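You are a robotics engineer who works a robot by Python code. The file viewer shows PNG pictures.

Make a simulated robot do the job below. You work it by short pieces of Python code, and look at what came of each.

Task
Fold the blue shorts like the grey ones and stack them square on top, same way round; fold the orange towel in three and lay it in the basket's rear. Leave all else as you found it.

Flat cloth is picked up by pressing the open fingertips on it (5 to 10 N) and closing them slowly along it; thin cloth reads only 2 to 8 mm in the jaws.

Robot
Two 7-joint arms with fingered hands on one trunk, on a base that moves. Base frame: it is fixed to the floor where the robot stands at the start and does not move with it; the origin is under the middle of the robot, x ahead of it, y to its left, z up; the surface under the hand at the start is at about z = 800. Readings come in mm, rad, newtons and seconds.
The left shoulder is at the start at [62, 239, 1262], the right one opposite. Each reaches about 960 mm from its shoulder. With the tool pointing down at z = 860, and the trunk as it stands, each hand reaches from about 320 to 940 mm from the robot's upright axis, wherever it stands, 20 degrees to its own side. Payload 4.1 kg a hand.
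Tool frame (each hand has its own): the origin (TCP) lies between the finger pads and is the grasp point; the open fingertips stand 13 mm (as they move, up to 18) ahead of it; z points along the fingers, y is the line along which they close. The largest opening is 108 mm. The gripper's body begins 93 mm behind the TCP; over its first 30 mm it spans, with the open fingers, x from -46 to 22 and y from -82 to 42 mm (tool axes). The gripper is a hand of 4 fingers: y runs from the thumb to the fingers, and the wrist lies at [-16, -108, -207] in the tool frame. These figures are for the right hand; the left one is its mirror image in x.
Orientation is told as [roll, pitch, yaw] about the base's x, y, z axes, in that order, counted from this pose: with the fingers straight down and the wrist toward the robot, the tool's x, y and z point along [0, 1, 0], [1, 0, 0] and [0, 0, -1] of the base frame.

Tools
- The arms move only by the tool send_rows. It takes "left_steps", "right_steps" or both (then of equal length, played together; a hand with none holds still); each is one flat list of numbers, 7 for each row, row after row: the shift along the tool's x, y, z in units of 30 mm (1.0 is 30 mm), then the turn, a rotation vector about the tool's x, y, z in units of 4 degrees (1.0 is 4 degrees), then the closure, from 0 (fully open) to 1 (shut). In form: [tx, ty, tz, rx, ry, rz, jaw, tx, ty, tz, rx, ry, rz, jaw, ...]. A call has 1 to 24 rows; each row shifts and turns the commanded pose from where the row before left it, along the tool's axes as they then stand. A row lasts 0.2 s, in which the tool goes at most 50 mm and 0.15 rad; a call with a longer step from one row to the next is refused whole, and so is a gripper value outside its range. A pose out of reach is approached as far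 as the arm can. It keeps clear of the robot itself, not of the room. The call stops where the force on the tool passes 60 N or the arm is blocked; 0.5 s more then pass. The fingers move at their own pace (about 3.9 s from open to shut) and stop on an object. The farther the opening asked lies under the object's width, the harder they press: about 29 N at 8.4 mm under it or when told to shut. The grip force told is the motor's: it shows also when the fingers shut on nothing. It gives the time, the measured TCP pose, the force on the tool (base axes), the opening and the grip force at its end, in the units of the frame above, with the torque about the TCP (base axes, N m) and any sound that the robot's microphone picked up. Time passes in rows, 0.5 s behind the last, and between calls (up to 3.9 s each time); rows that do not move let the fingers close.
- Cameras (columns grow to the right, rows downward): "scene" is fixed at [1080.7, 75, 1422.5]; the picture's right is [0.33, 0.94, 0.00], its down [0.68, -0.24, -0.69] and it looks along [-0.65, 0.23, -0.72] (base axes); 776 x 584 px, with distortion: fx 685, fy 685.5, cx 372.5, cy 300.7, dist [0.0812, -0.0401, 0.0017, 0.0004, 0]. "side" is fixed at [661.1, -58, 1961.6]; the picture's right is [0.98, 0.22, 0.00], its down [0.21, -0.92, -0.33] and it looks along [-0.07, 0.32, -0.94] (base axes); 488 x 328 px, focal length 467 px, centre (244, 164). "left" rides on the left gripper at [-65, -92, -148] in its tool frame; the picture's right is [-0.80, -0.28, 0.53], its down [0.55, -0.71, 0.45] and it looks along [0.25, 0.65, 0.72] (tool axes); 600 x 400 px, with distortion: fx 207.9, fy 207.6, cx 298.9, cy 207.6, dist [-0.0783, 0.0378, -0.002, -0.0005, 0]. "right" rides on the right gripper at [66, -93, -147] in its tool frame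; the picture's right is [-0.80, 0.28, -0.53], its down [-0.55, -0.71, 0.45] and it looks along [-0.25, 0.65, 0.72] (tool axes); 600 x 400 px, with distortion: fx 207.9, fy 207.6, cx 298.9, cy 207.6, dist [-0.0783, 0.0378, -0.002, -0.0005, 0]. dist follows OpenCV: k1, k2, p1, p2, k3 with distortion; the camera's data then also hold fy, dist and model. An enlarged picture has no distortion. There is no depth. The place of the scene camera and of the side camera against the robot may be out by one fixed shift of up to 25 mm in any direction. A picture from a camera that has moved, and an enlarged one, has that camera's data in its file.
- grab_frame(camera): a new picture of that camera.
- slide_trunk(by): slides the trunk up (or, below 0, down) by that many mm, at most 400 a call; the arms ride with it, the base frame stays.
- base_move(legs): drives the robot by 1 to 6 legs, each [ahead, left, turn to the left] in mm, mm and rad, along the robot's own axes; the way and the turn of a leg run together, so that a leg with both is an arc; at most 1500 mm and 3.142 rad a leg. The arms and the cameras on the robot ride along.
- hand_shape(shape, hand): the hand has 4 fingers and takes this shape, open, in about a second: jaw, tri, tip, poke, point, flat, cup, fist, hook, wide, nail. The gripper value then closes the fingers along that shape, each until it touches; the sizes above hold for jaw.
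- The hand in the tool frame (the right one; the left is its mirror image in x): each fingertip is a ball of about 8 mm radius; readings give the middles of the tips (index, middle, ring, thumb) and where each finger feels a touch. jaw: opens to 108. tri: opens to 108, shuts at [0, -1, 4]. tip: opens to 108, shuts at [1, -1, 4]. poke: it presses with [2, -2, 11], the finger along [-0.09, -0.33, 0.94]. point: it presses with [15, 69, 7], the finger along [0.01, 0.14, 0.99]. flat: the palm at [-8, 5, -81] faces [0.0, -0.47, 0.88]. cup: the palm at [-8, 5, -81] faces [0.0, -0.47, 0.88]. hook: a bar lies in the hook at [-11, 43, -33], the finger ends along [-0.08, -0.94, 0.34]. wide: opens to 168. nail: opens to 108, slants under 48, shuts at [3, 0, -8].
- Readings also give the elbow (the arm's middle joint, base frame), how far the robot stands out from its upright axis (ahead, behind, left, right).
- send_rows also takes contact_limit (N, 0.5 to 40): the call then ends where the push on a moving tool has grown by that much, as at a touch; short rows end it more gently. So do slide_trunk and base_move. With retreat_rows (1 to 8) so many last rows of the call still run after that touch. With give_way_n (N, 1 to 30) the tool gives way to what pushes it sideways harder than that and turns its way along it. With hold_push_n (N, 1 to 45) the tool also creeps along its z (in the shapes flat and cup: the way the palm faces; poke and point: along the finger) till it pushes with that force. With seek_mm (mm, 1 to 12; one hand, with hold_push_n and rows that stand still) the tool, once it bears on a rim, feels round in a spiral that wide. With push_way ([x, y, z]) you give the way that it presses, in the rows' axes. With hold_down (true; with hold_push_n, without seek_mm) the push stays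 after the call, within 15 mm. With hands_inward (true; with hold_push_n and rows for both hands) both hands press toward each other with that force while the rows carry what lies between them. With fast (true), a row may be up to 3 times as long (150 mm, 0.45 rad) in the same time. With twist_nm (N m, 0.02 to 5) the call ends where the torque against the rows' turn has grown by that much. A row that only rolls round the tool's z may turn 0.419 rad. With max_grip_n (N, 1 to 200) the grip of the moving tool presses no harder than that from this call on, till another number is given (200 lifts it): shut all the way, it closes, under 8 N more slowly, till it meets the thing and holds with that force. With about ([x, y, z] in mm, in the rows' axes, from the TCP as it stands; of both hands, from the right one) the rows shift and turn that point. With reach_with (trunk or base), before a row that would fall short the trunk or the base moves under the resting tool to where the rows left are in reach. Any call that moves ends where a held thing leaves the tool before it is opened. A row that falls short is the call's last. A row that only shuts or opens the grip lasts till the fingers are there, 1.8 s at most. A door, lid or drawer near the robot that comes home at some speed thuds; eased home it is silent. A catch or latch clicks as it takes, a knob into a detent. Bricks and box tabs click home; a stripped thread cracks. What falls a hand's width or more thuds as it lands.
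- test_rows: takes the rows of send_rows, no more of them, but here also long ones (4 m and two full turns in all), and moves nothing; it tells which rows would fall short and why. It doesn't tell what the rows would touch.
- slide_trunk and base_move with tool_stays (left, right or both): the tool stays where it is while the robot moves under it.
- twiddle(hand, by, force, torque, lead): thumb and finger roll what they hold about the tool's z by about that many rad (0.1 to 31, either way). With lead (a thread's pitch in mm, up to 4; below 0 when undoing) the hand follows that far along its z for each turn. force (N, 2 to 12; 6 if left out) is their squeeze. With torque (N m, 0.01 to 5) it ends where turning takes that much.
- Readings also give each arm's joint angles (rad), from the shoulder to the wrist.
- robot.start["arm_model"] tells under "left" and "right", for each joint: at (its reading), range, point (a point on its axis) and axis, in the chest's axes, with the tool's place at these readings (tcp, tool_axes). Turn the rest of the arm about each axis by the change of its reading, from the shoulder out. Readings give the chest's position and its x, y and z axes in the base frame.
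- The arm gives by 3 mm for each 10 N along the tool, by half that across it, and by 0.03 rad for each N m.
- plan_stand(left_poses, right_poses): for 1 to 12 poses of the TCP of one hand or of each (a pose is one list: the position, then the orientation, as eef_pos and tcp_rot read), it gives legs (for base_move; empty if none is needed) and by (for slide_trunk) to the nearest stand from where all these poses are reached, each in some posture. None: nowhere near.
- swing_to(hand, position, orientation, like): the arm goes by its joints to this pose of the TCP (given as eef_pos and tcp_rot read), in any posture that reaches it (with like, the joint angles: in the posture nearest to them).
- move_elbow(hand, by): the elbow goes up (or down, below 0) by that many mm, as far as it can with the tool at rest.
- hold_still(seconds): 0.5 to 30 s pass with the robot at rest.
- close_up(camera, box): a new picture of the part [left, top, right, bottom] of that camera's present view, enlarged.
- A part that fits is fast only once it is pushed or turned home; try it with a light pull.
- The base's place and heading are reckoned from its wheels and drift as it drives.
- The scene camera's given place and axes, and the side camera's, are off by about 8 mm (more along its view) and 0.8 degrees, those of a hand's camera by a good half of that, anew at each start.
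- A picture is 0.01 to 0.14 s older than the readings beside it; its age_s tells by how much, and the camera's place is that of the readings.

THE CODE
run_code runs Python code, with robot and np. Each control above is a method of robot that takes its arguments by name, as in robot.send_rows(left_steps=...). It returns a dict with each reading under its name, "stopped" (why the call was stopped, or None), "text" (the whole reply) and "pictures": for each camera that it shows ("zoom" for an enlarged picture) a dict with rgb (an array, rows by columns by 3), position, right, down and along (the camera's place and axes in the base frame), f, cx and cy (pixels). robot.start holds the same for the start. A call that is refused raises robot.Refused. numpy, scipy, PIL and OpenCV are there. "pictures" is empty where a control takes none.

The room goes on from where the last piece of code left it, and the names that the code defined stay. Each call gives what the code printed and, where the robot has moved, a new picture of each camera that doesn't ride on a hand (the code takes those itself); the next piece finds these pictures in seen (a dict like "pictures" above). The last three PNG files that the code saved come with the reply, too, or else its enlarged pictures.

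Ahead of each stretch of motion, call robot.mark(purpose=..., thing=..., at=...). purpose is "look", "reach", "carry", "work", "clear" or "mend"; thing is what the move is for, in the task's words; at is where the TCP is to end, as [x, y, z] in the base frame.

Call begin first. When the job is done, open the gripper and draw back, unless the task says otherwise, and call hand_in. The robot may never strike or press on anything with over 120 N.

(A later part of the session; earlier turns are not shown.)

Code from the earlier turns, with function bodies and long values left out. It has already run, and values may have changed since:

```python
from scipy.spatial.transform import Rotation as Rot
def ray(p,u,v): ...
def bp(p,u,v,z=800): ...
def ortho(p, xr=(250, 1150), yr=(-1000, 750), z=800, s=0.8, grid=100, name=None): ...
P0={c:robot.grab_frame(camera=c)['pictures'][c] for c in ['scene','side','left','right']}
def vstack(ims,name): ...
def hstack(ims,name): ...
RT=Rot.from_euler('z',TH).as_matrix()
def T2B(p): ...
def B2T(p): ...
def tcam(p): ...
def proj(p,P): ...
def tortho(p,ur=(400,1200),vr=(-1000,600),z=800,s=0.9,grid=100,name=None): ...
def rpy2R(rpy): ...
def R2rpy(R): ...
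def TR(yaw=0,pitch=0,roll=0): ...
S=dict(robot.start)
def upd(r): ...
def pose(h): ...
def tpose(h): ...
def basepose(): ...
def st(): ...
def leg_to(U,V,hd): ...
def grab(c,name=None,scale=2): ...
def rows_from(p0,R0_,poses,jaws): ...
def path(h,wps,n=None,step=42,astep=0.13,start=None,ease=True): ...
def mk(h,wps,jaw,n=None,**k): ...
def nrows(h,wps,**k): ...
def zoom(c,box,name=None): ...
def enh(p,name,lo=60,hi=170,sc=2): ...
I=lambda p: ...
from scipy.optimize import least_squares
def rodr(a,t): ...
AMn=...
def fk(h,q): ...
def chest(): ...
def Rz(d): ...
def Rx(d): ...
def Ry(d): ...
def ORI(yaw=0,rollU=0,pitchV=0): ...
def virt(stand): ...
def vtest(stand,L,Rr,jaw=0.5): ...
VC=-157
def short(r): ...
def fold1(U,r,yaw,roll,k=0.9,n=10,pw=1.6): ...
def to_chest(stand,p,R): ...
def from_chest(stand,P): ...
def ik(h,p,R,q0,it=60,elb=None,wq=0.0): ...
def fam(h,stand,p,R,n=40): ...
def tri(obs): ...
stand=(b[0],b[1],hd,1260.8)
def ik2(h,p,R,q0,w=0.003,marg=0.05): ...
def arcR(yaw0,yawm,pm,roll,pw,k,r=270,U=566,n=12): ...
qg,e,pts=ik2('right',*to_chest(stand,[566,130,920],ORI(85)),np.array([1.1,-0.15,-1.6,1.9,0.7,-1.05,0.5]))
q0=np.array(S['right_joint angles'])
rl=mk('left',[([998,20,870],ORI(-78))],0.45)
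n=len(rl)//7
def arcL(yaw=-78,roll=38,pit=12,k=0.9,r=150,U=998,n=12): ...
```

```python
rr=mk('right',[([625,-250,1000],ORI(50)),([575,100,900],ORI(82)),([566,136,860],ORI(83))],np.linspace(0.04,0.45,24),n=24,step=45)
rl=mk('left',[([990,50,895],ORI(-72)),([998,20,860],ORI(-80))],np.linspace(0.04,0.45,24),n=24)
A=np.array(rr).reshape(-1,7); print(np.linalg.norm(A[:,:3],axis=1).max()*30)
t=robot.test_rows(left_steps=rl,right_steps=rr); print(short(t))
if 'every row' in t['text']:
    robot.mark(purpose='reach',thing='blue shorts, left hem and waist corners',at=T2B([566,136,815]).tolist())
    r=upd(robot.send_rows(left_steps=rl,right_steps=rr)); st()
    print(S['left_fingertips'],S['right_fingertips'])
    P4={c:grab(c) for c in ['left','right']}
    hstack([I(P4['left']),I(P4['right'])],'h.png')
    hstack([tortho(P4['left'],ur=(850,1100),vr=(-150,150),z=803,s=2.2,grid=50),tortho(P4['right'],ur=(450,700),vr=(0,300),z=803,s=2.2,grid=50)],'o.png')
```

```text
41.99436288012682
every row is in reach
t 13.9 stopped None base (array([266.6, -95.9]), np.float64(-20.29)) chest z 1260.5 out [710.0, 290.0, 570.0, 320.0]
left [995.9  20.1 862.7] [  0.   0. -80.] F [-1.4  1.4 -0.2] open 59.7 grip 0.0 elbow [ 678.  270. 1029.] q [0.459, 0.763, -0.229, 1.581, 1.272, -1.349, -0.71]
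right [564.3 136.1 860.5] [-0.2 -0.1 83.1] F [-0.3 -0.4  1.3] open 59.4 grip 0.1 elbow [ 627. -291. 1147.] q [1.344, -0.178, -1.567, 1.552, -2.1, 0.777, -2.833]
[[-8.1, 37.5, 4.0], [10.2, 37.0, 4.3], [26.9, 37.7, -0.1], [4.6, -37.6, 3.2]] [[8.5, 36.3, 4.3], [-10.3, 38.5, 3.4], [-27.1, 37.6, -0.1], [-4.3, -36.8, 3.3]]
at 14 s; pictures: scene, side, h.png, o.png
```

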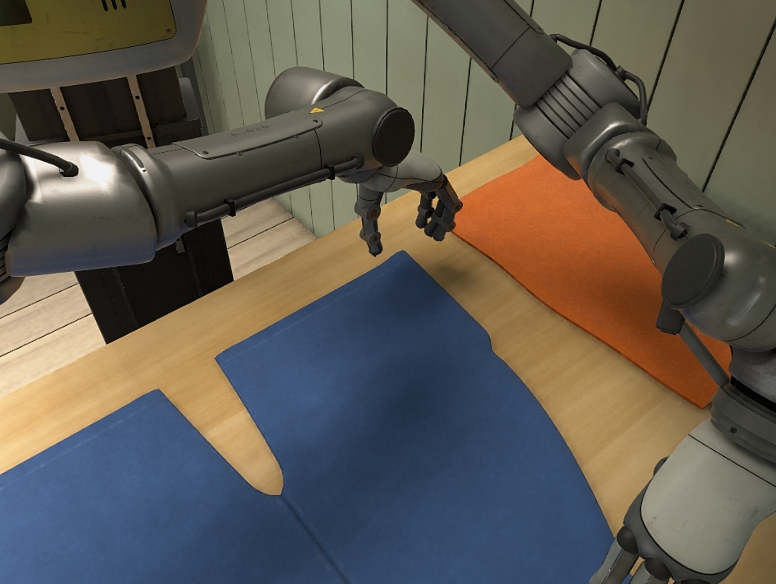

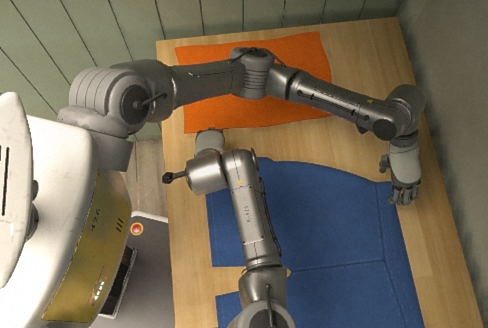

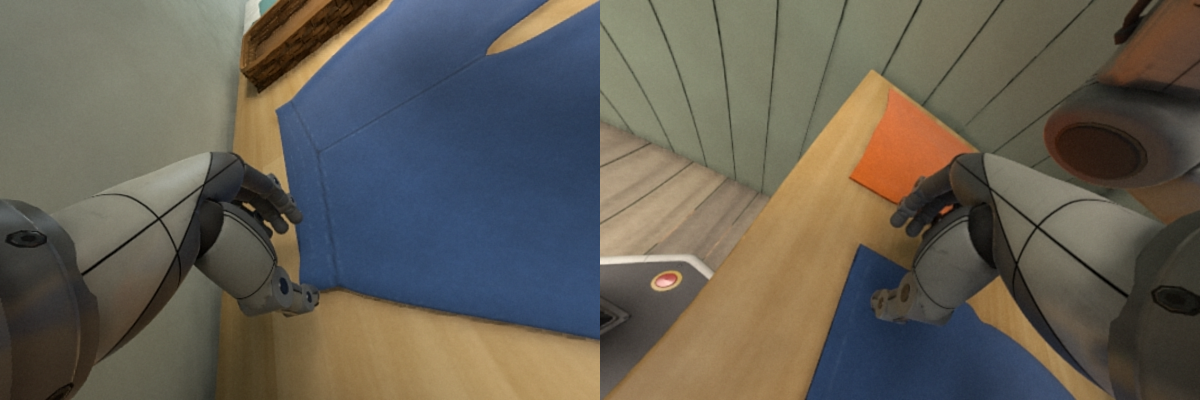

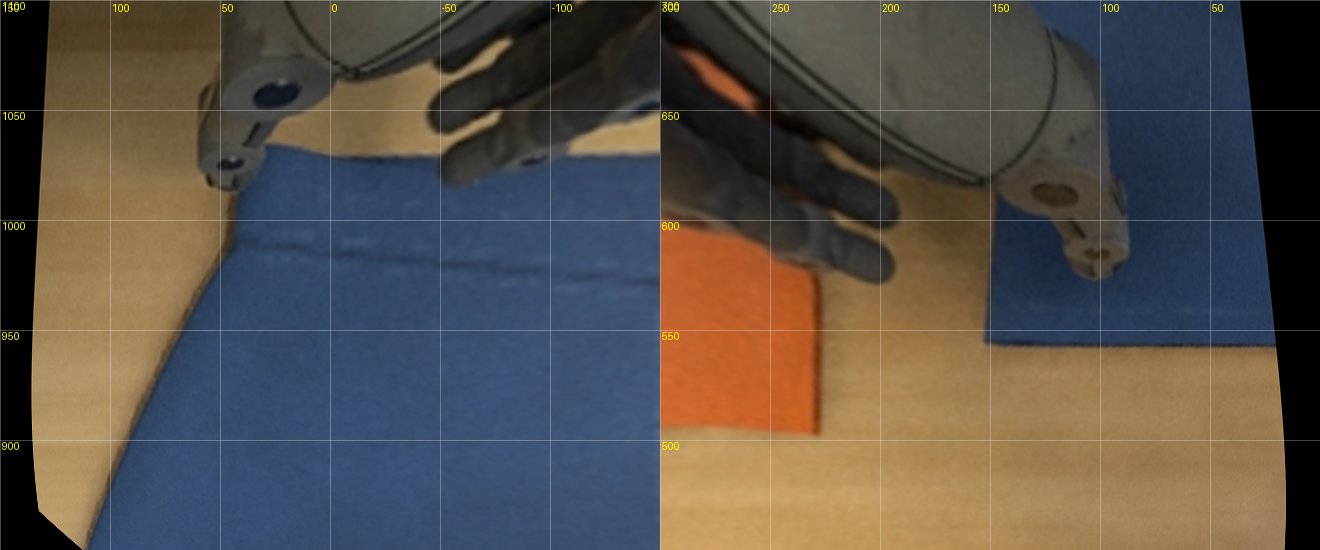

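```python
rl=mk('left',[([999,20,824],ORI(-80,-3))],0.45,n=3)
rr=mk('right',[([565,132,822],ORI(83,-1))],0.45,n=3)
r=upd(robot.send_rows(left_steps=rl,right_steps=rr)); st()
still=lambda j,n:[0,0,0,0,0,0,j]*n
r=upd(robot.send_rows(left_steps=still(.45,5),right_steps=still(.45,5),hold_push_n=6)); st(); print(r['text'])
a=zoom('left',[250,170,370,330]); b=zoom('right',[230,190,370,340]); c=zoom('scene',[340,190,480,300])
hstack([I(a),I(b)],'h.png'); I(c).save('z.png')
```

```text
t 15.1 stopped None base (array([266.6, -95.9]), np.float64(-20.29)) chest z 1260.8 out [720.0, 290.0, 560.0, 320.0]
left [999.2  20.2 823.7] [ -0.4  -2.7 -80. ] F [-0.   1.1 -1.4] open 59.7 grip 0.1 elbow [ 671.  262. 1016.] q [0.438, 0.723, -0.225, 1.485, 1.292, -1.281, -0.819]
right [565.4 131.7 822.4] [-0.2  0.8 83.1] F [-0.1  0.1  1.1] open 59.4 grip 0.0 elbow [ 612. -296. 1110.] q [1.23, -0.185, -1.595, 1.492, -2.14, 0.78, -2.916]
t 16.3 stopped None base (array([266.6, -95.9]), np.float64(-20.29)) chest z 1261.0 out [720.0, 290.0, 550.0, 320.0]
left [999.   19.6 814. ] [ -0.2  -2.6 -80.1] F [-1.3  1.8  5.9] open 59.5 grip 0.0 elbow [ 670.  258. 1013.] q [0.438, 0.712, -0.234, 1.463, 1.286, -1.269, -0.838]
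right [564.3 131.7 818.1] [ 0.1  1.2 83.1] F [0.  0.3 1.7] open 59.4 grip 0.0 elbow [ 611. -294. 1109.] q [1.229, -0.19, -1.604, 1.475, -2.126, 0.775, -2.927]
clock: 16.3
left_eef_pos: [937.0, 347.1, 814.0]
left_tcp_rot: [-0.003, -0.045, -1.063]
left_force: [-1.8, 1.3, 5.9]
left_mean force: [-0.54, 1.0, 0.52]
left_torque: [0.05, -0.04, 0.19]
left_opening: 59.5
left_grasp_force: 0.0
left_shape: jaw
left_fingertips: [[-8.5, 37.2, 4.0], [10.2, 37.0, 4.3], [26.9, 37.7, -0.1], [4.6, -37.6, 3.2]]
left_touch: [-, -, -, [-0.4, -41.6, 10.8]]
left_joint angles: [0.438, 0.712, -0.234, 1.463, 1.286, -1.269, -0.838]
left_elbow: [548.0, 464.0, 1013.0]
right_eef_pos: [489.6, 310.0, 818.1]
right_tcp_rot: [0.002, 0.021, 1.785]
right_force: [-0.1, 0.3, 1.7]
right_mean force: [-0.24, 0.23, 1.48]
right_torque: [-0.13, -0.05, 0.25]
right_opening: 59.4
right_grasp_force: 0.0
right_shape: jaw
right_fingertips: [[8.5, 36.3, 4.3], [-10.3, 38.5, 3.4], [-27.1, 37.6, -0.1], [-4.3, -36.8, 3.3]]
right_joint angles: [1.229, -0.19, -1.604, 1.475, -2.126, 0.775, -2.927]
right_elbow: [674.0, -77.0, 1109.0]
left joints allow a turn about the tool's z of: [2.269, -0.873]
right joints allow a turn about the tool's z of: [0.698, 0.0]
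trunk travel left (down, up): [-768.0, 172.0]
robot x, y, heading: [283.3, -2.9, -0.019]
stands out: [720.0, 290.0, 550.0, 320.0]
chest position: [284.4, 3.0, 1261.0]
chest axes: [[0.9998, -0.0218, -0.0027], [0.0218, 0.9998, -0.0022], [0.0028, 0.0022, 1.0]]
at 16 s; pictures: scene, side, h.png, z.png
```

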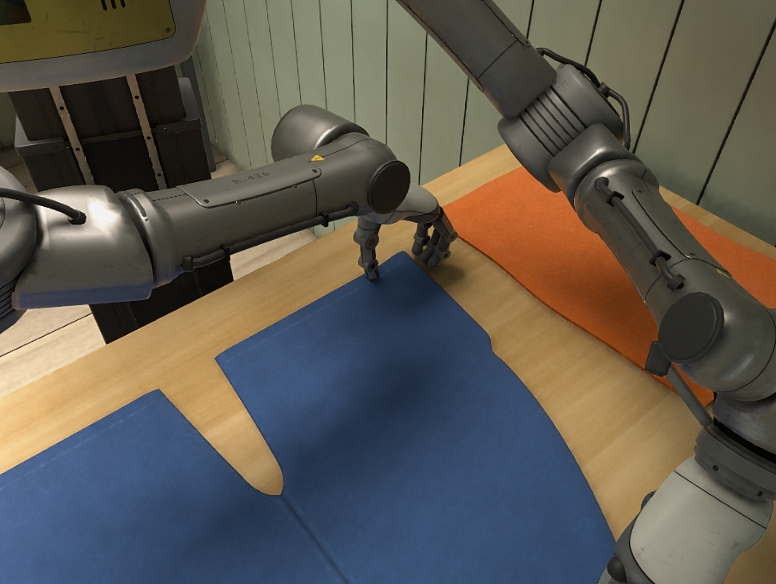

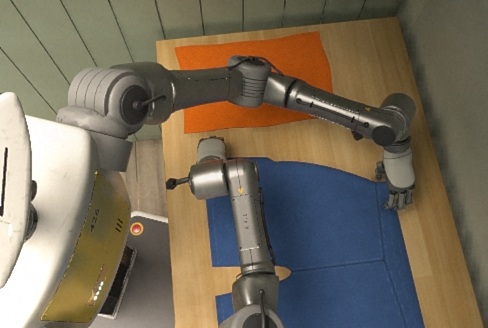

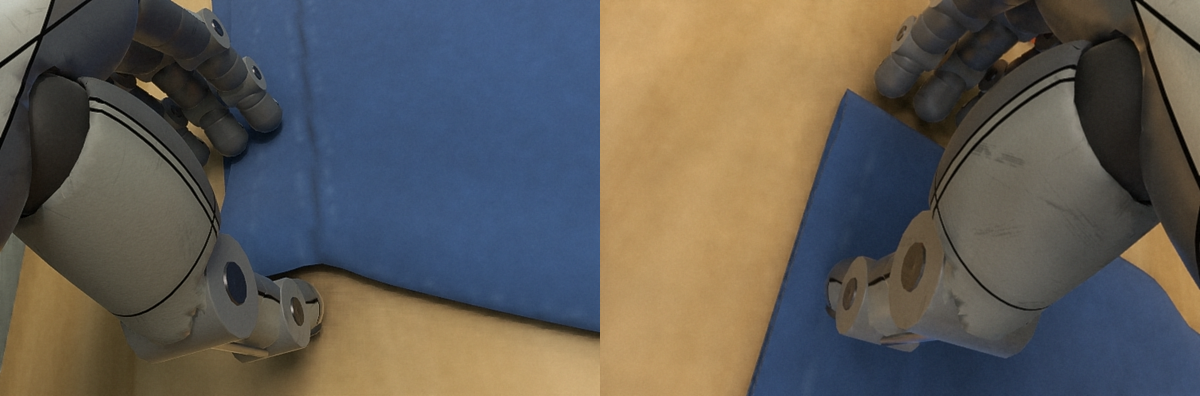

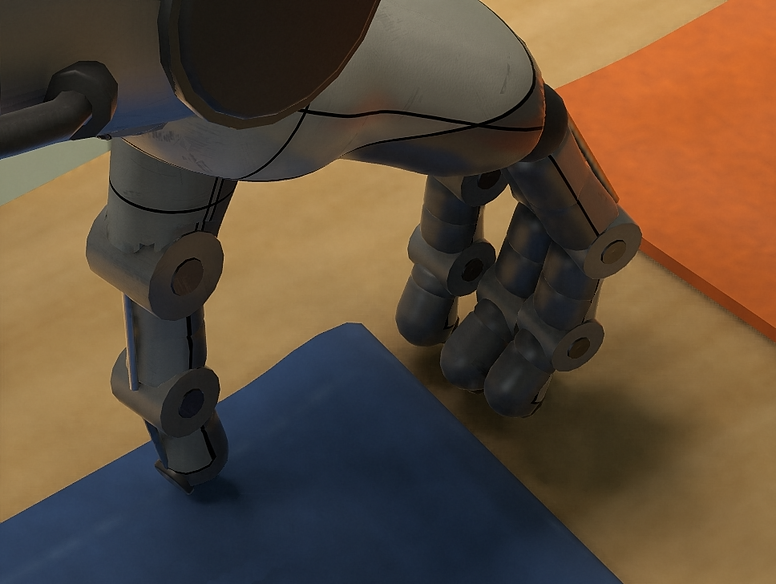

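```python
r=upd(robot.send_rows(left_steps=still(.45,5),right_steps=[0,0,0.1,0,0,0,.45]+still(.45,4),hold_push_n=7)); st(); print(S.get('left_touch'),S.get('right_touch'))
```

```text
t 17.8 stopped None base (array([266.6, -95.9]), np.float64(-20.29)) chest z 1260.9 out [720.0, 290.0, 550.0, 320.0]
left [999.1  19.4 814. ] [ -0.3  -2.7 -80.1] F [-1.2  2.6  7.2] open 59.8 grip 0.1 elbow [ 670.  258. 1013.] q [0.438, 0.712, -0.232, 1.461, 1.288, -1.267, -0.84]
right [564.7 131.5 813.6] [ 0.1  1.  83.1] F [-0.4 -0.8  5.3] open 59.4 grip 0.1 elbow [ 610. -295. 1106.] q [1.222, -0.19, -1.611, 1.466, -2.128, 0.761, -2.934]
[None, None, None, [-0.2, -42.6, 11.7]] [[13.0, 39.4, 13.2], [-12.9, 36.4, 12.2], None, None]
at 18 s; pictures: scene, side
```

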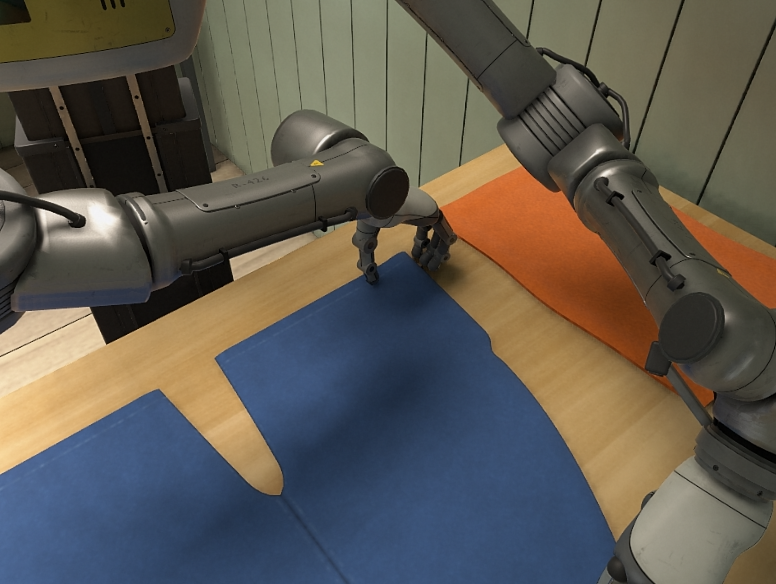

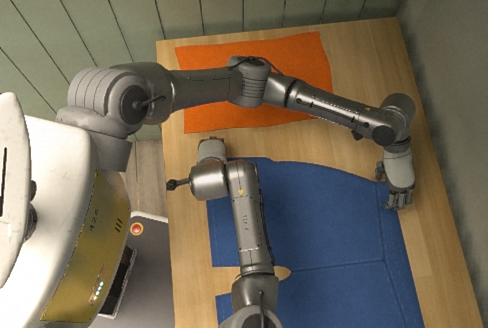

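```python
def closing(c0,sign,n=14,pre=None,frac=1.0):
    rows=list(pre or [])
    cs=np.linspace(c0,1.0,n+1)[1:]; d=sign*frac*108*(1-c0)/2/n/30
    for c in cs: rows+=[0,d,0,0,0,0,float(c)]
    return rows+still(1.0,3)
rl=closing(.45,+1,pre=[0,0,0,2.0/4,0,0,.45]+still(.45,2),frac=0.9)
rr=closing(.45,-1,pre=[0,0,0,-1.6/4,0,0,.45]+still(.45,2),frac=0.9)
robot.mark(purpose='reach',thing='blue shorts, left hem and waist corners',at=T2B([565,105,814]).tolist())
r=upd(robot.send_rows(left_steps=rl,right_steps=rr,hold_push_n=7)); st(); print(S.get('left_touch'),S.get('right_touch'),S['left_fingertips'],S['right_fingertips'])
a=zoom('left',[240,170,380,330]); b=zoom('right',[220,180,360,330]); c=zoom('scene',[320,200,460,310])
hstack([I(a),I(b)],'h.png'); I(c).save('z.png')
```

```text
t 22.3 stopped None base (array([266.6, -95.9]), np.float64(-20.4)) chest z 1260.9 out [720.0, 290.0, 540.0, 320.0]
left [1002.7   -7.6  814. ] [ -0.3  -1.3 -80.2] F [-3.3  3.5  8.2] open 7.3 grip 29.0 elbow [ 681.  239. 1013.] q [0.483, 0.679, -0.278, 1.443, 1.241, -1.267, -0.794]
right [561.6 105.  813.2] [-0.1 -0.6 83.2] F [ 2.8 -0.1  8.1] open 6.4 grip 29.4 elbow [ 612. -325. 1105.] q [1.21, -0.112, -1.623, 1.564, -2.175, 0.738, -2.897]
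[None, None, None, [-0.2, -42.6, 11.7]] [[13.0, 39.4, 13.2], [-12.9, 36.4, 12.2], None, None] [[-6.2, 11.1, 4.0], [10.1, 9.6, 3.4], [27.7, 7.0, -0.3], [-2.0, -3.8, 0.6]] [[14.2, 9.3, 3.0], [-10.1, 11.2, 2.5], [-27.8, 7.6, -0.9], [2.7, -1.1, -1.2]]
at 23 s; pictures: scene, side, h.png, z.png
```

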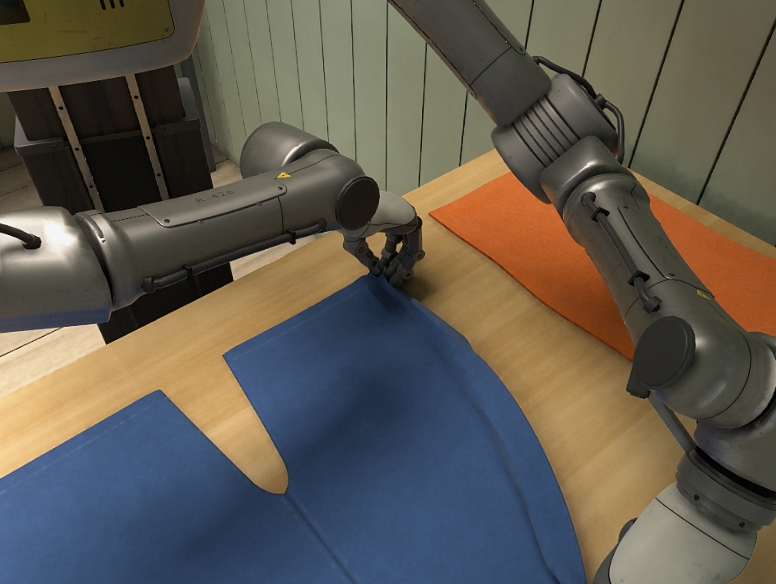

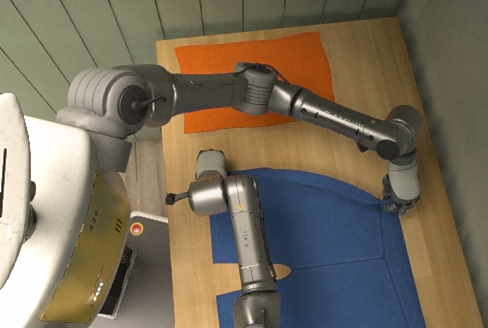

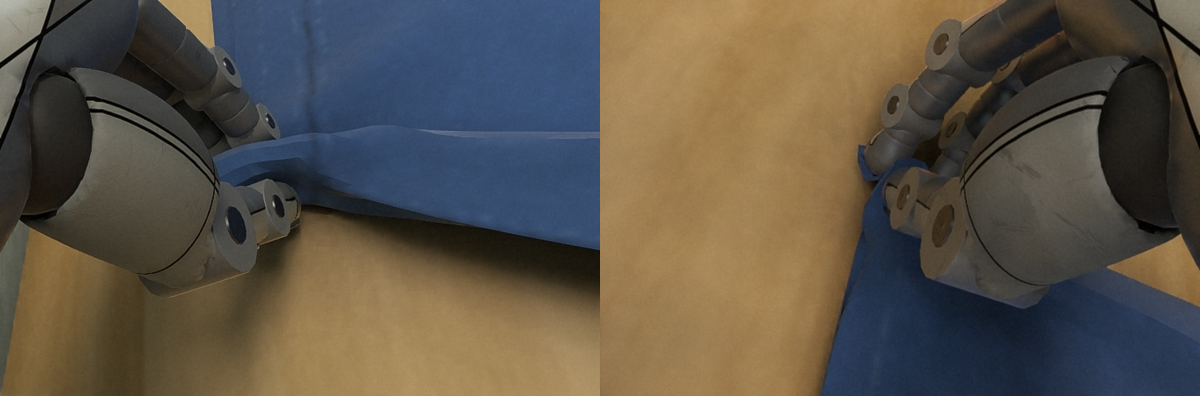

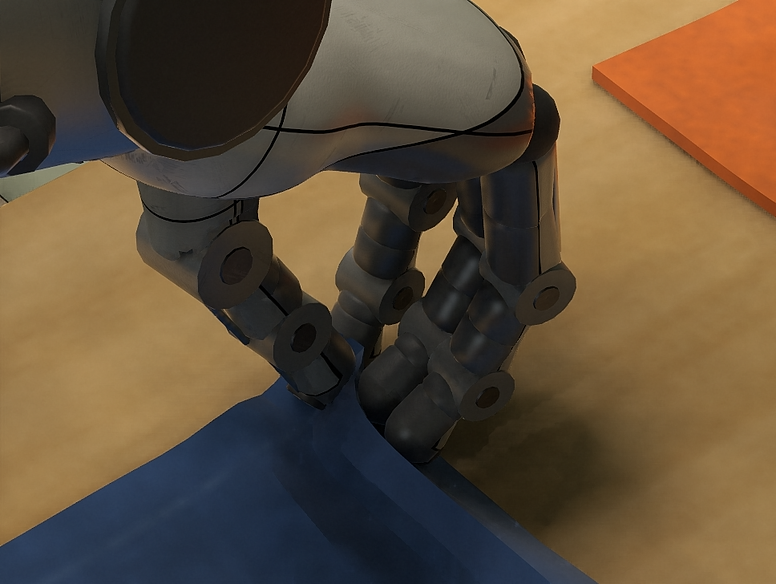

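```python
def upd(r):
    for k in ['left_touch','right_touch']: S[k]=None
    for k,v in r.items():
        if k!='pictures': S[k]=v
    return r
def arc_rows(h,Uend,Vend,zend,H,orif,n=24,jaw=1.0):
    p0=tpose(h)[0]; w=np.ones(n); w[[0,-1]]=0.45; w[[1,-2]]=0.8; u=np.cumsum(w)/w.sum()
    vc=(p0[1]+Vend)/2; r=(p0[1]-Vend)/2; ps=[]
    for s in u:
        f=np.pi*s; ps.append((T2B([p0[0]+(Uend-p0[0])*s,vc+r*np.cos(f),p0[2]+(zend-p0[2])*s+H*np.sin(f)]),orif(s)))
    return rows_from(*pose(h),ps,[jaw]*n)
for yaw_m,pw,rollR in [(83,1.0,50),(83,0.8,55),(70,1.0,50),(65,0.8,55)]:
    rr=arc_rows('right',563,-418,845,232,lambda s:ORI(83+(yaw_m-83)*np.sin(np.pi*s),rollR*s**pw))
    rl=arc_rows('left',1002,-296,842,122,lambda s:ORI(-80+3*s,38*s**1.5,12*s**2))
    print(yaw_m,pw,short(robot.test_rows(left_steps=rl,right_steps=rr)))
```

```text
83 1.0 every row is in reach
83 0.8 every row is in reach
70 1.0 every row is in reach
65 0.8 every row is in reach
at 23 s; pictures: scene, side
```

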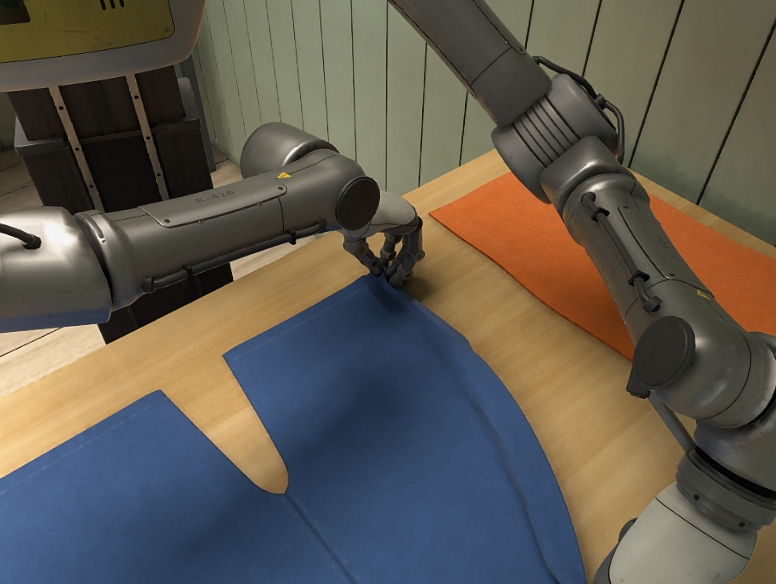

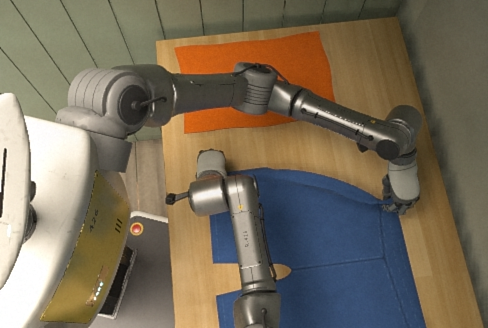

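```python
# rough hand outline in right tool frame (x,y,z,radius)
HP=np.array([[0,-9,3,9],[0,-26,-34,11],[0,-40,-55,14],[-10,-55,-95,27],[-12,-70,-130,32],[-16,-108,-207,50],[66,-93,-147,22],[9,9,4,9],[-28,8,0,9],[-10,35,-35,14],[-10,25,-90,22],[-40,0,-100,12]],float)
def rim_pts():
    u0,u1,v0,v1=485,1078,-512,-922; t=np.linspace(0,1,120)[:,None]; c=np.array([[u0,v0,862],[u1,v0,862],[u1,v1,862],[u0,v1,862],[u0,v0,862]],float)
    return np.vstack([c[i]+(c[i+1]-c[i])*t for i in range(4)])
RIM=rim_pts()
def rimclear(h,p,R,op=0):
    H=HP.copy()
    if h=='left': H[:,0]*=-1
    H[0,1]-=op/2;H[1,1]-=op/3;H[2,1]-=op/6;H[7:9,1]+=op/2;H[9,1]+=op/4
    H=np.vstack([H]+[(H[i]+H[i+1])[None]/2 for i in range(5)])
    X=np.array(p)+H[:,:3]@(RT.T@R).T
    d=np.linalg.norm(X[:,None]-RIM[None],axis=2).min(1)-H[:,3]-8
    return round(d.min(),1),int(d.argmin())
print(rimclear('right',[563,-418,862],ORI(83,30)),rimclear('right',[563,-418,862],ORI(70,30)),rimclear('right',[563,-440,880],ORI(75,28),30),rimclear('right',[563,-465,905],ORI(75,25),45))
rf=lambda s:np.interp(s,[0,0.55,0.75,1],[0,33,38,30])
for ym in (83,72):
    rr=arc_rows('right',563,-416,864,222,lambda s:ORI(np.interp(s,[0,.5,1],[83,ym,76]),rf(s)))
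    rl=arc_rows('left',1002,-296,842,122,lambda s:ORI(-80+3*s,38*s**1.5,12*s**2))
    print(ym,short(robot.test_rows(left_steps=rl,right_steps=rr)))
```

```text
(np.float64(15.3), 14) (np.float64(16.4), 14) (np.float64(21.6), 1) (np.float64(17.4), 0)
83 every row is in reach
72 every row is in reach
at 23 s; pictures: scene, side
```

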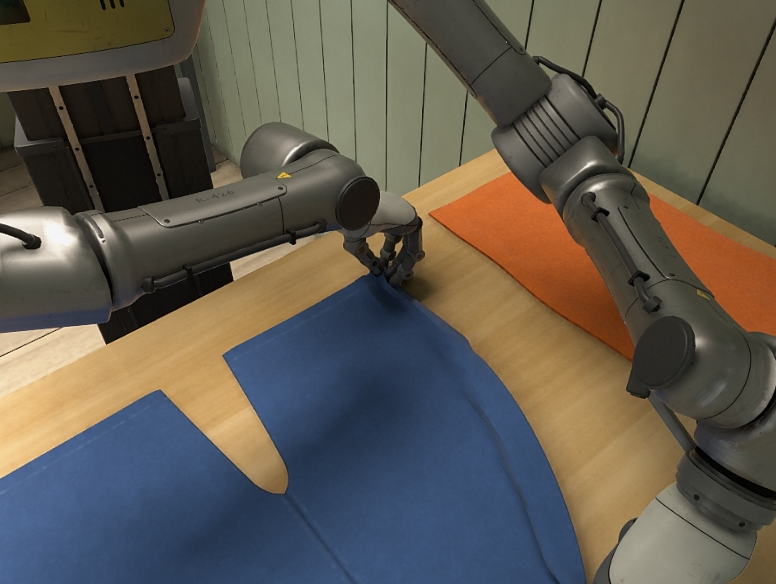

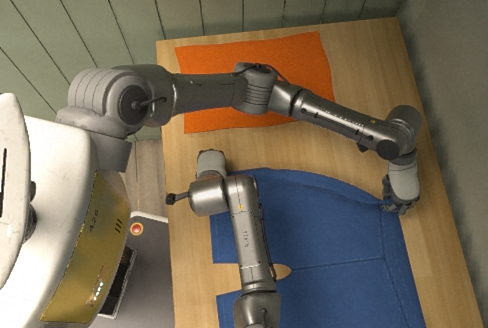

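```python
rr=arc_rows('right',563,-410,864,212,lambda s:ORI(np.interp(s,[0,.5,1],[83,76,76]),rf(s)))
rl=arc_rows('left',1002,-294,842,112,lambda s:ORI(-80+3*s,38*s**1.5,12*s**2))
t=robot.test_rows(left_steps=rl,right_steps=rr); print(short(t))
if 'every row' in t['text']:
    robot.mark(purpose='work',thing='blue shorts: fold leg on leg',at=T2B([563,-410,864]).tolist())
    r=upd(robot.send_rows(left_steps=rl,right_steps=rr)); st()
    P5={c:grab(c) for c in ['left','right']}
    hstack([I(P5['left']),I(P5['right'])],'h.png')
    hstack([tortho(P5['left'],ur=(500,1100),vr=(-550,-50),z=805,s=1.3,grid=50),tortho(P5['right'],ur=(500,1100),vr=(-550,-50),z=805,s=1.3,grid=50)],'o.png')
```

```text
every row is in reach
t 28.1 stopped None base (array([266.6, -95.9]), np.float64(-20.4)) chest z 1260.5 out [830.0, 290.0, 310.0, 580.0]
left [1003.4 -295.9  836.8] [ 23.8  33.  -65.3] F [-2.1  2.5 -2.1] open 1.0 grip 29.3 elbow [ 729.  -73. 1098.] q [1.103, 0.091, -0.955, 0.775, 0.616, -1.354, -0.178]
right [ 560.4 -412.4  861.3] [  8.1 -29.4  73.6] F [ 1.6 -0.3  1. ] open 0.0 grip 29.3 elbow [ 450. -682. 1301.] q [1.454, 1.07, -2.295, 1.784, -2.728, -0.817, -2.496]
at 28 s; pictures: scene, side, h.png, o.png
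```

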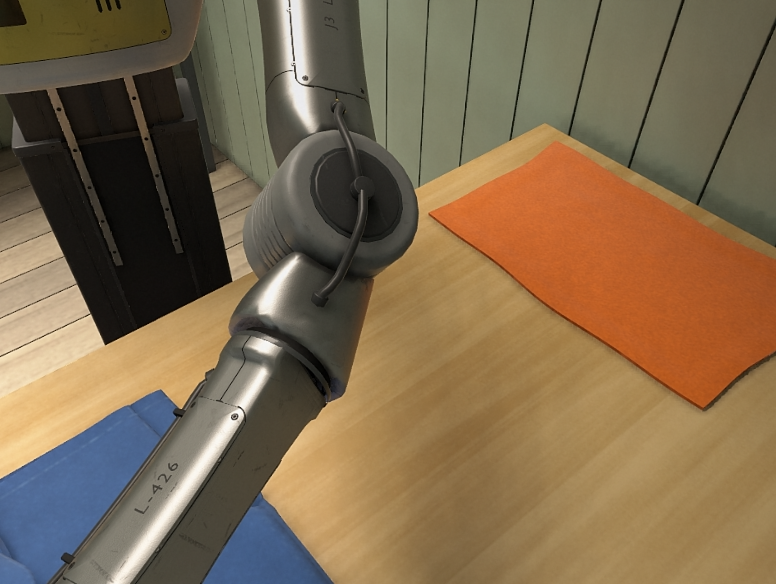

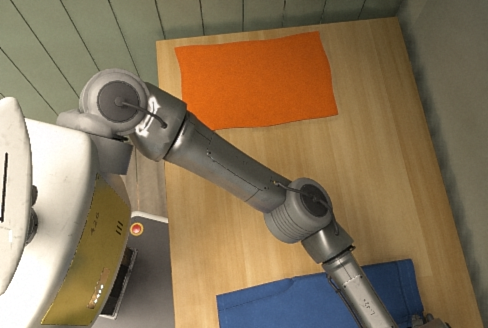

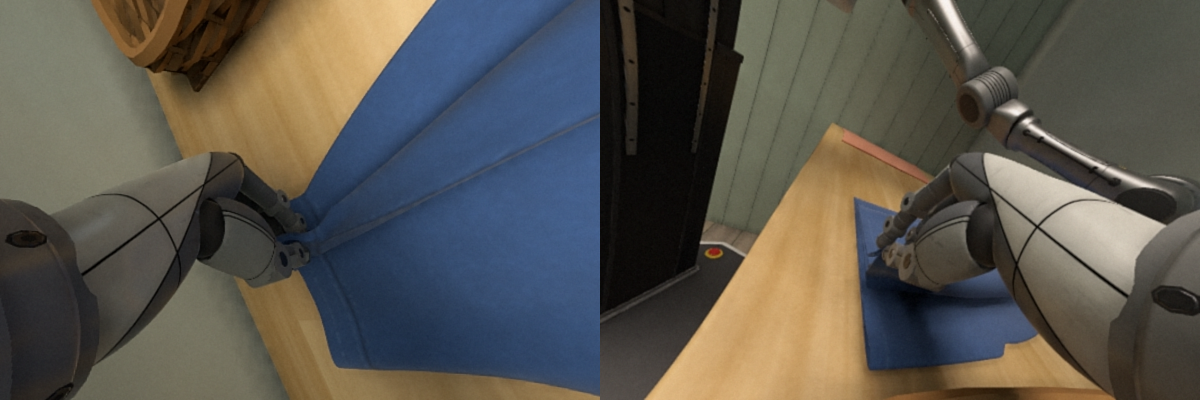

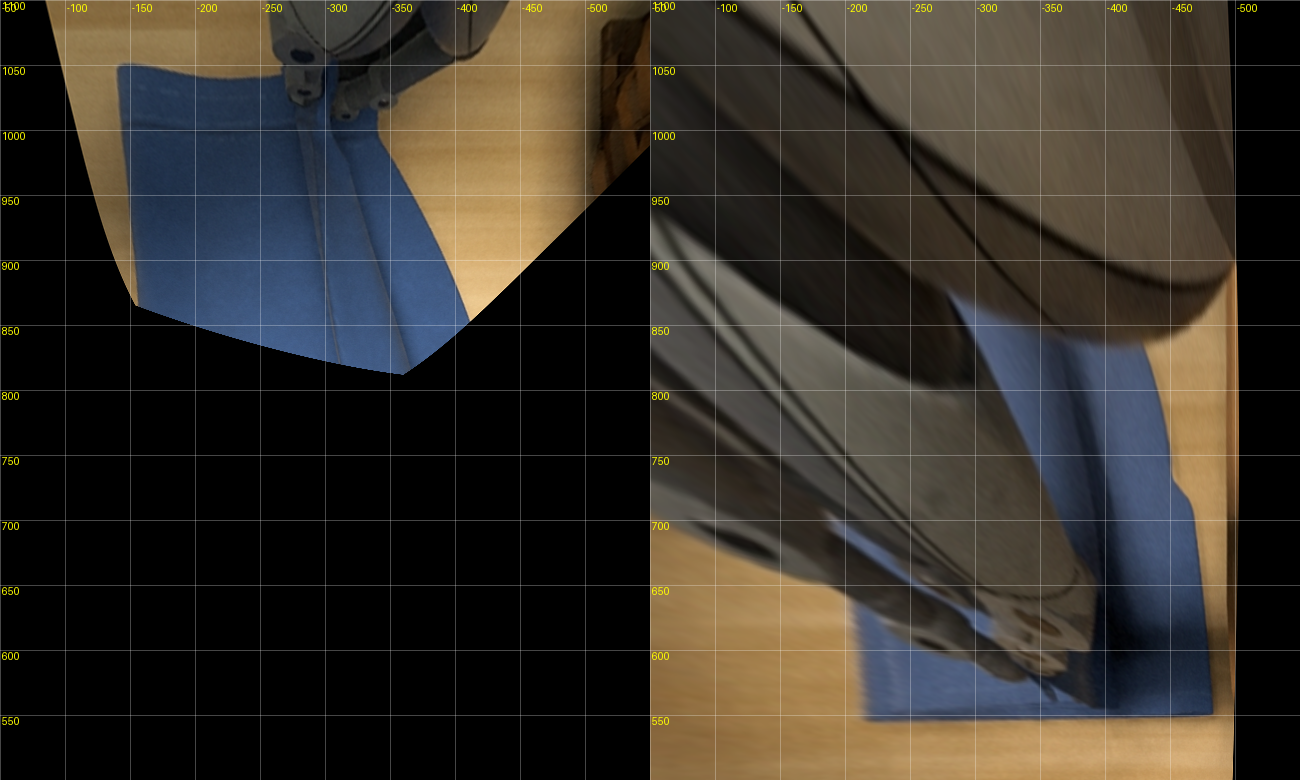

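```python
a=zoom('left',[250,130,450,310],'z1.png'); b=zoom('right',[230,170,450,380],'z2.png'); c=zoom('left',[380,0,600,260]); d=zoom('side',[200,230,450,328]); e=zoom('scene',[0,370,300,584])
hstack([I(c),I(e)],'z3.png')
print(S['left_fingertips'],S['right_fingertips'])
```

```text
[[-8.8, 9.8, 5.5], [10.2, 8.8, 4.2], [27.9, 3.2, -0.7], [-2.0, -3.8, 0.6]] [[12.0, 8.4, 5.1], [-10.5, 8.9, 4.9], [-28.7, 3.6, 1.5], [2.3, -0.2, 1.2]]
at 28 s; pictures: z1.png, z2.png, z3.png
```

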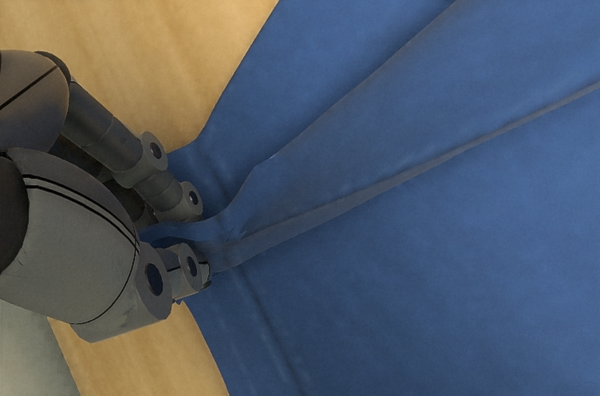

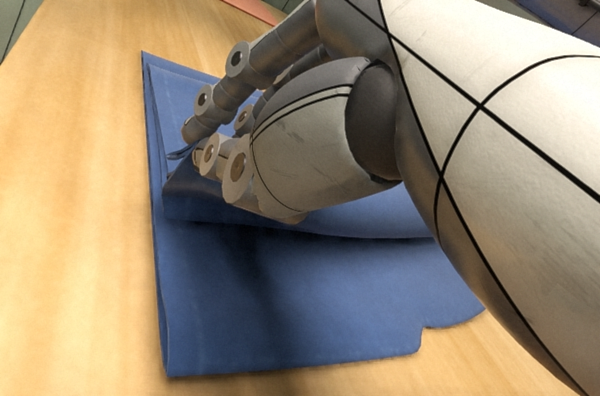

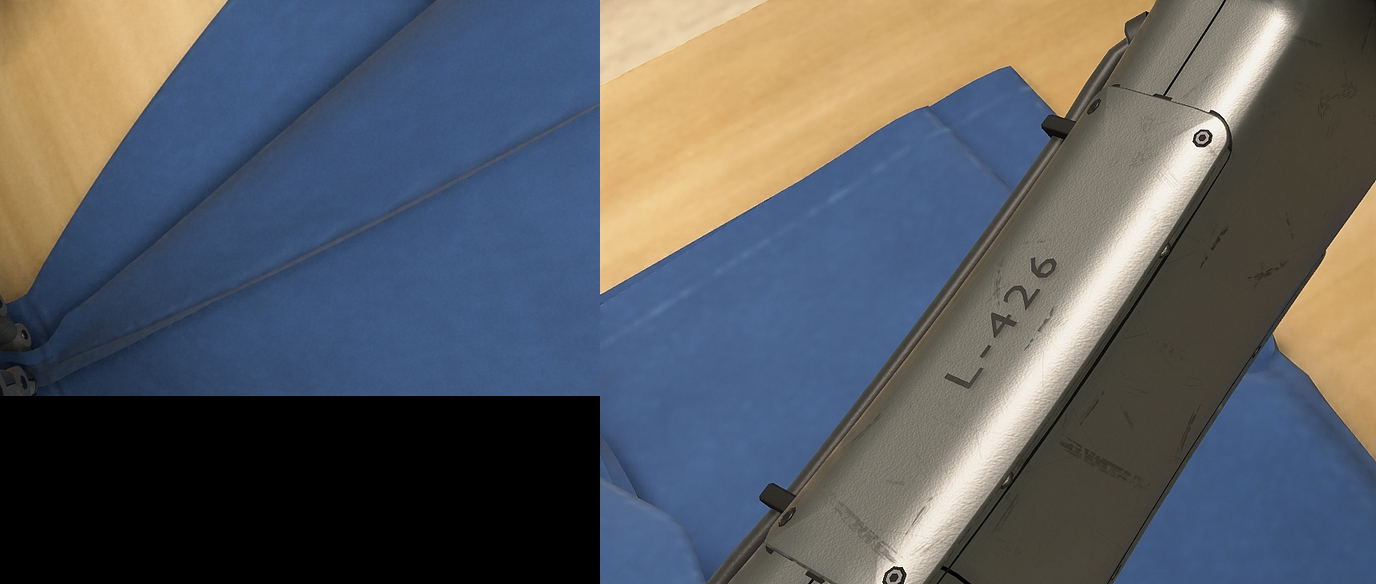

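```python
print([B2T(bp(e,u,v,804)).round(1) for u,v in [(411,68),(328,107),(450,110),(408,187)]])
sd=zoom('side',[190,200,440,328]); 
hstack([tortho(sd,ur=(500,1100),vr=(-400,-50),z=803,s=1.6,grid=50),tortho(P0['side'],ur=(500,1100),vr=(-400,-50),z=803,s=1.6,grid=50),tortho(e,ur=(500,1100),vr=(-400,-50),z=803,s=1.6,grid=50)],'o.png')
tortho(b,ur=(500,800),vr=(-550,-150),z=804,s=2.5,grid=50,name='o2.png')
for p,R in [([560,-450,872],ORI(70,15)),([560,-455,868],ORI(55,15)),([560,-455,860],ORI(45,15)),([560,-455,850],ORI(35,15))]:
    print(p,rimclear('right',p,R),rimclear('right',np.array(p)+[0,-5,10],R,30))
```

```text
[array([ 542.4, -183.1,  804. ]), array([ 539.3, -219.1,  804. ]), array([ 572. , -180.2,  804. ]), array([ 595.2, -210.7,  804. ])]
[560, -450, 872] (np.float64(28.0), 1) (np.float64(19.8), 12)
[560, -455, 868] (np.float64(24.3), 1) (np.float64(16.6), 12)
[560, -455, 860] (np.float64(21.1), 1) (np.float64(14.6), 12)
[560, -455, 850] (np.float64(17.2), 13) (np.float64(14.5), 12)
at 28 s; pictures: o.png, o2.png
```

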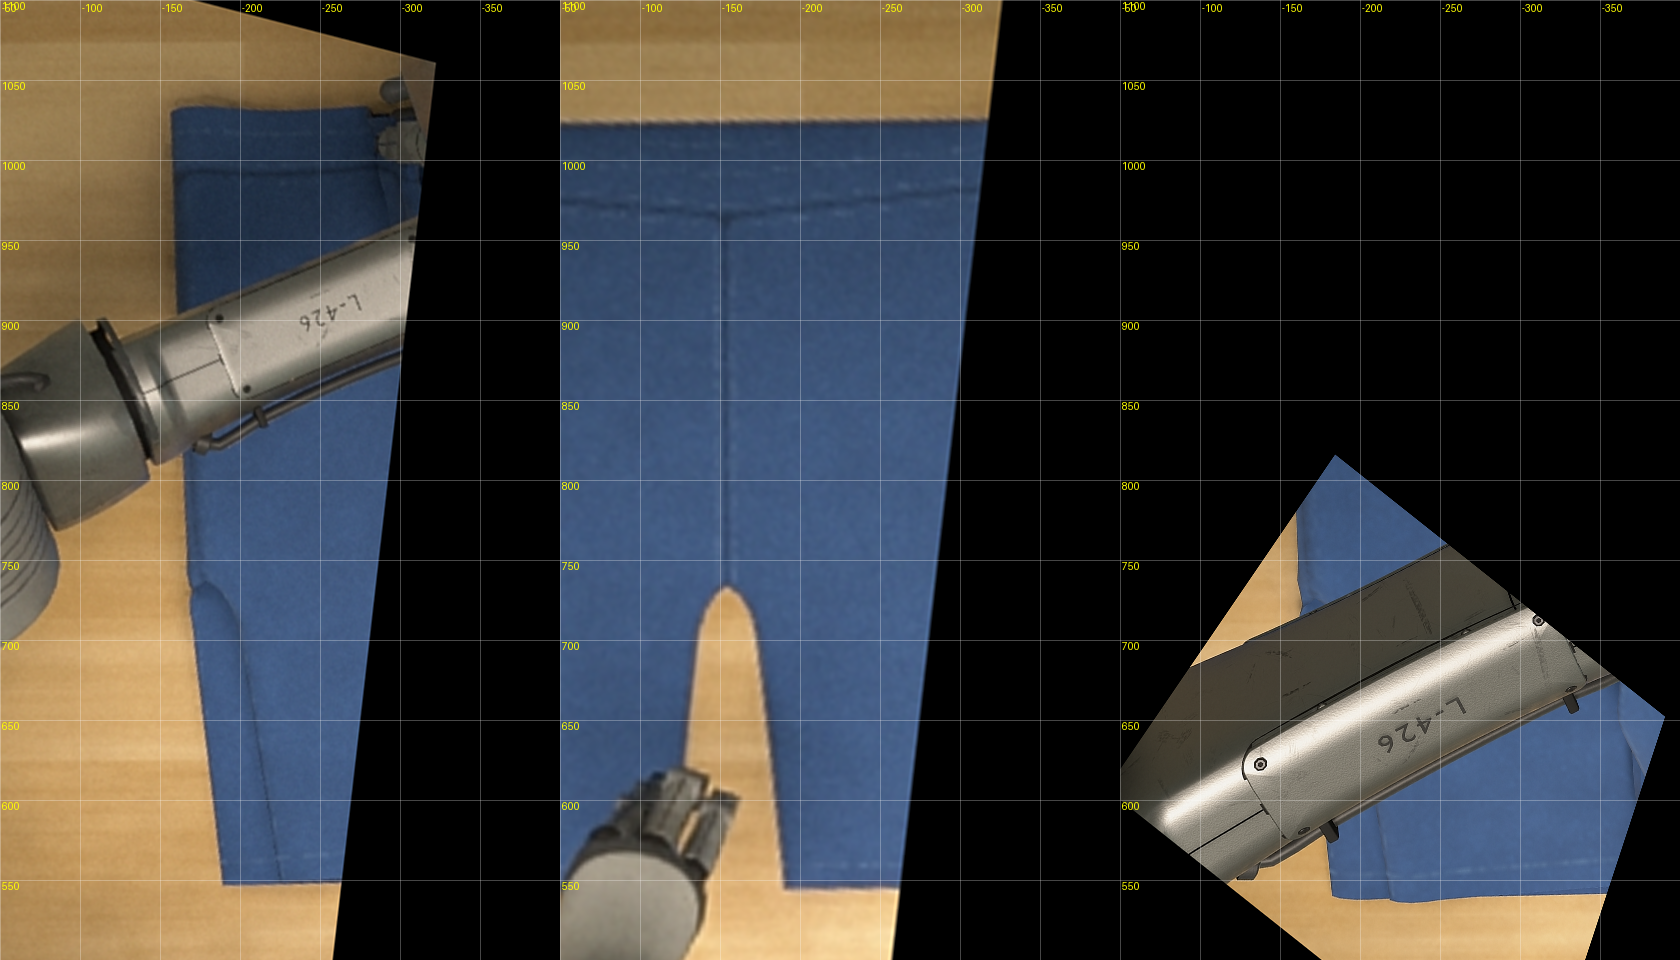

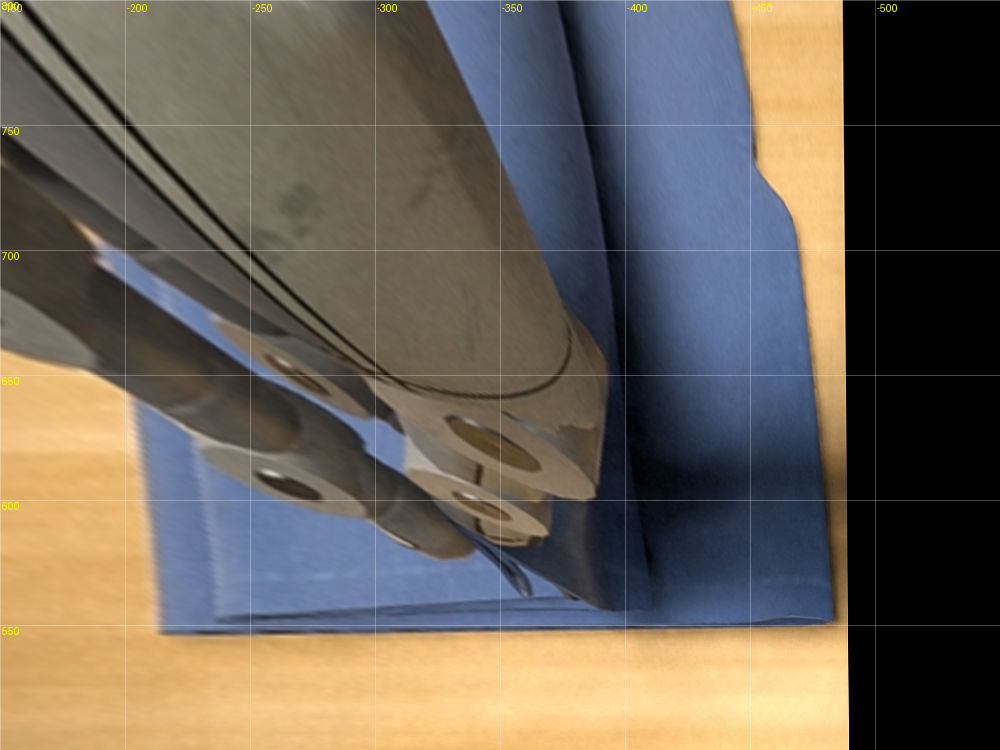

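```python
import shutil,subprocess
print(shutil.which('gcc'),shutil.which('cc'))
try:
    import numba; print('numba')
except Exception as ex: print(ex)
from scipy.linalg import solveh_banded, solve_banded
def sim2d(x0,handpath,Leg=15.,mu=0.6,th=3.,grab=-1,dt=0.004,hold_dir=None,T_end=0.6,floor=None,rec=None,damp=4.):
    """x0: (N,2) mm; handpath: list of (t,x,z,ang); implicit-ish projective dynamics, unit mass per node"""
    x=x0.copy(); N=len(x); h=np.linalg.norm(x0[1]-x0[0]); v=np.zeros_like(x); g=9810.
    kb=g*Leg**3/h**4; ks=3e7
    D1=np.diff(np.eye(N),axis=0); D2=np.diff(np.eye(N),2,axis=0)
    Wp=np.zeros(N); gi=[N-1] if grab==-1 else list(grab); Wp[gi]=3e7
    A=np.eye(N)/dt**2+ks*D1.T@D1+kb*D2.T@D2+np.diag(Wp); Ai=np.linalg.inv(A)
    hp=np.array(handpath,float); fc=np.zeros_like(x); out=[]
    for t in np.arange(0,hp[-1,0]+T_end,dt):
        tg=np.zeros_like(x); tg[gi]=[np.interp(t,hp[:,0],hp[:,1]),np.interp(t,hp[:,0],hp[:,2])]
        y=x+dt*v*(1-damp*dt)+dt*dt*np.array([0,-g]); xn=y.copy()
        d=np.diff(x,axis=0); 
        for it in range(12):
            d=np.diff(xn,axis=0); d*=h/np.linalg.norm(d,axis=1)[:,None]
            xn=Ai@(y/dt**2+ks*D1.T@d+Wp[:,None]*tg+fc)
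        out.append(xn)
        x=xn
    return out
```

```text
None None
No module named 'numba'
at 28 s; pictures: none, as the robot has not moved
```

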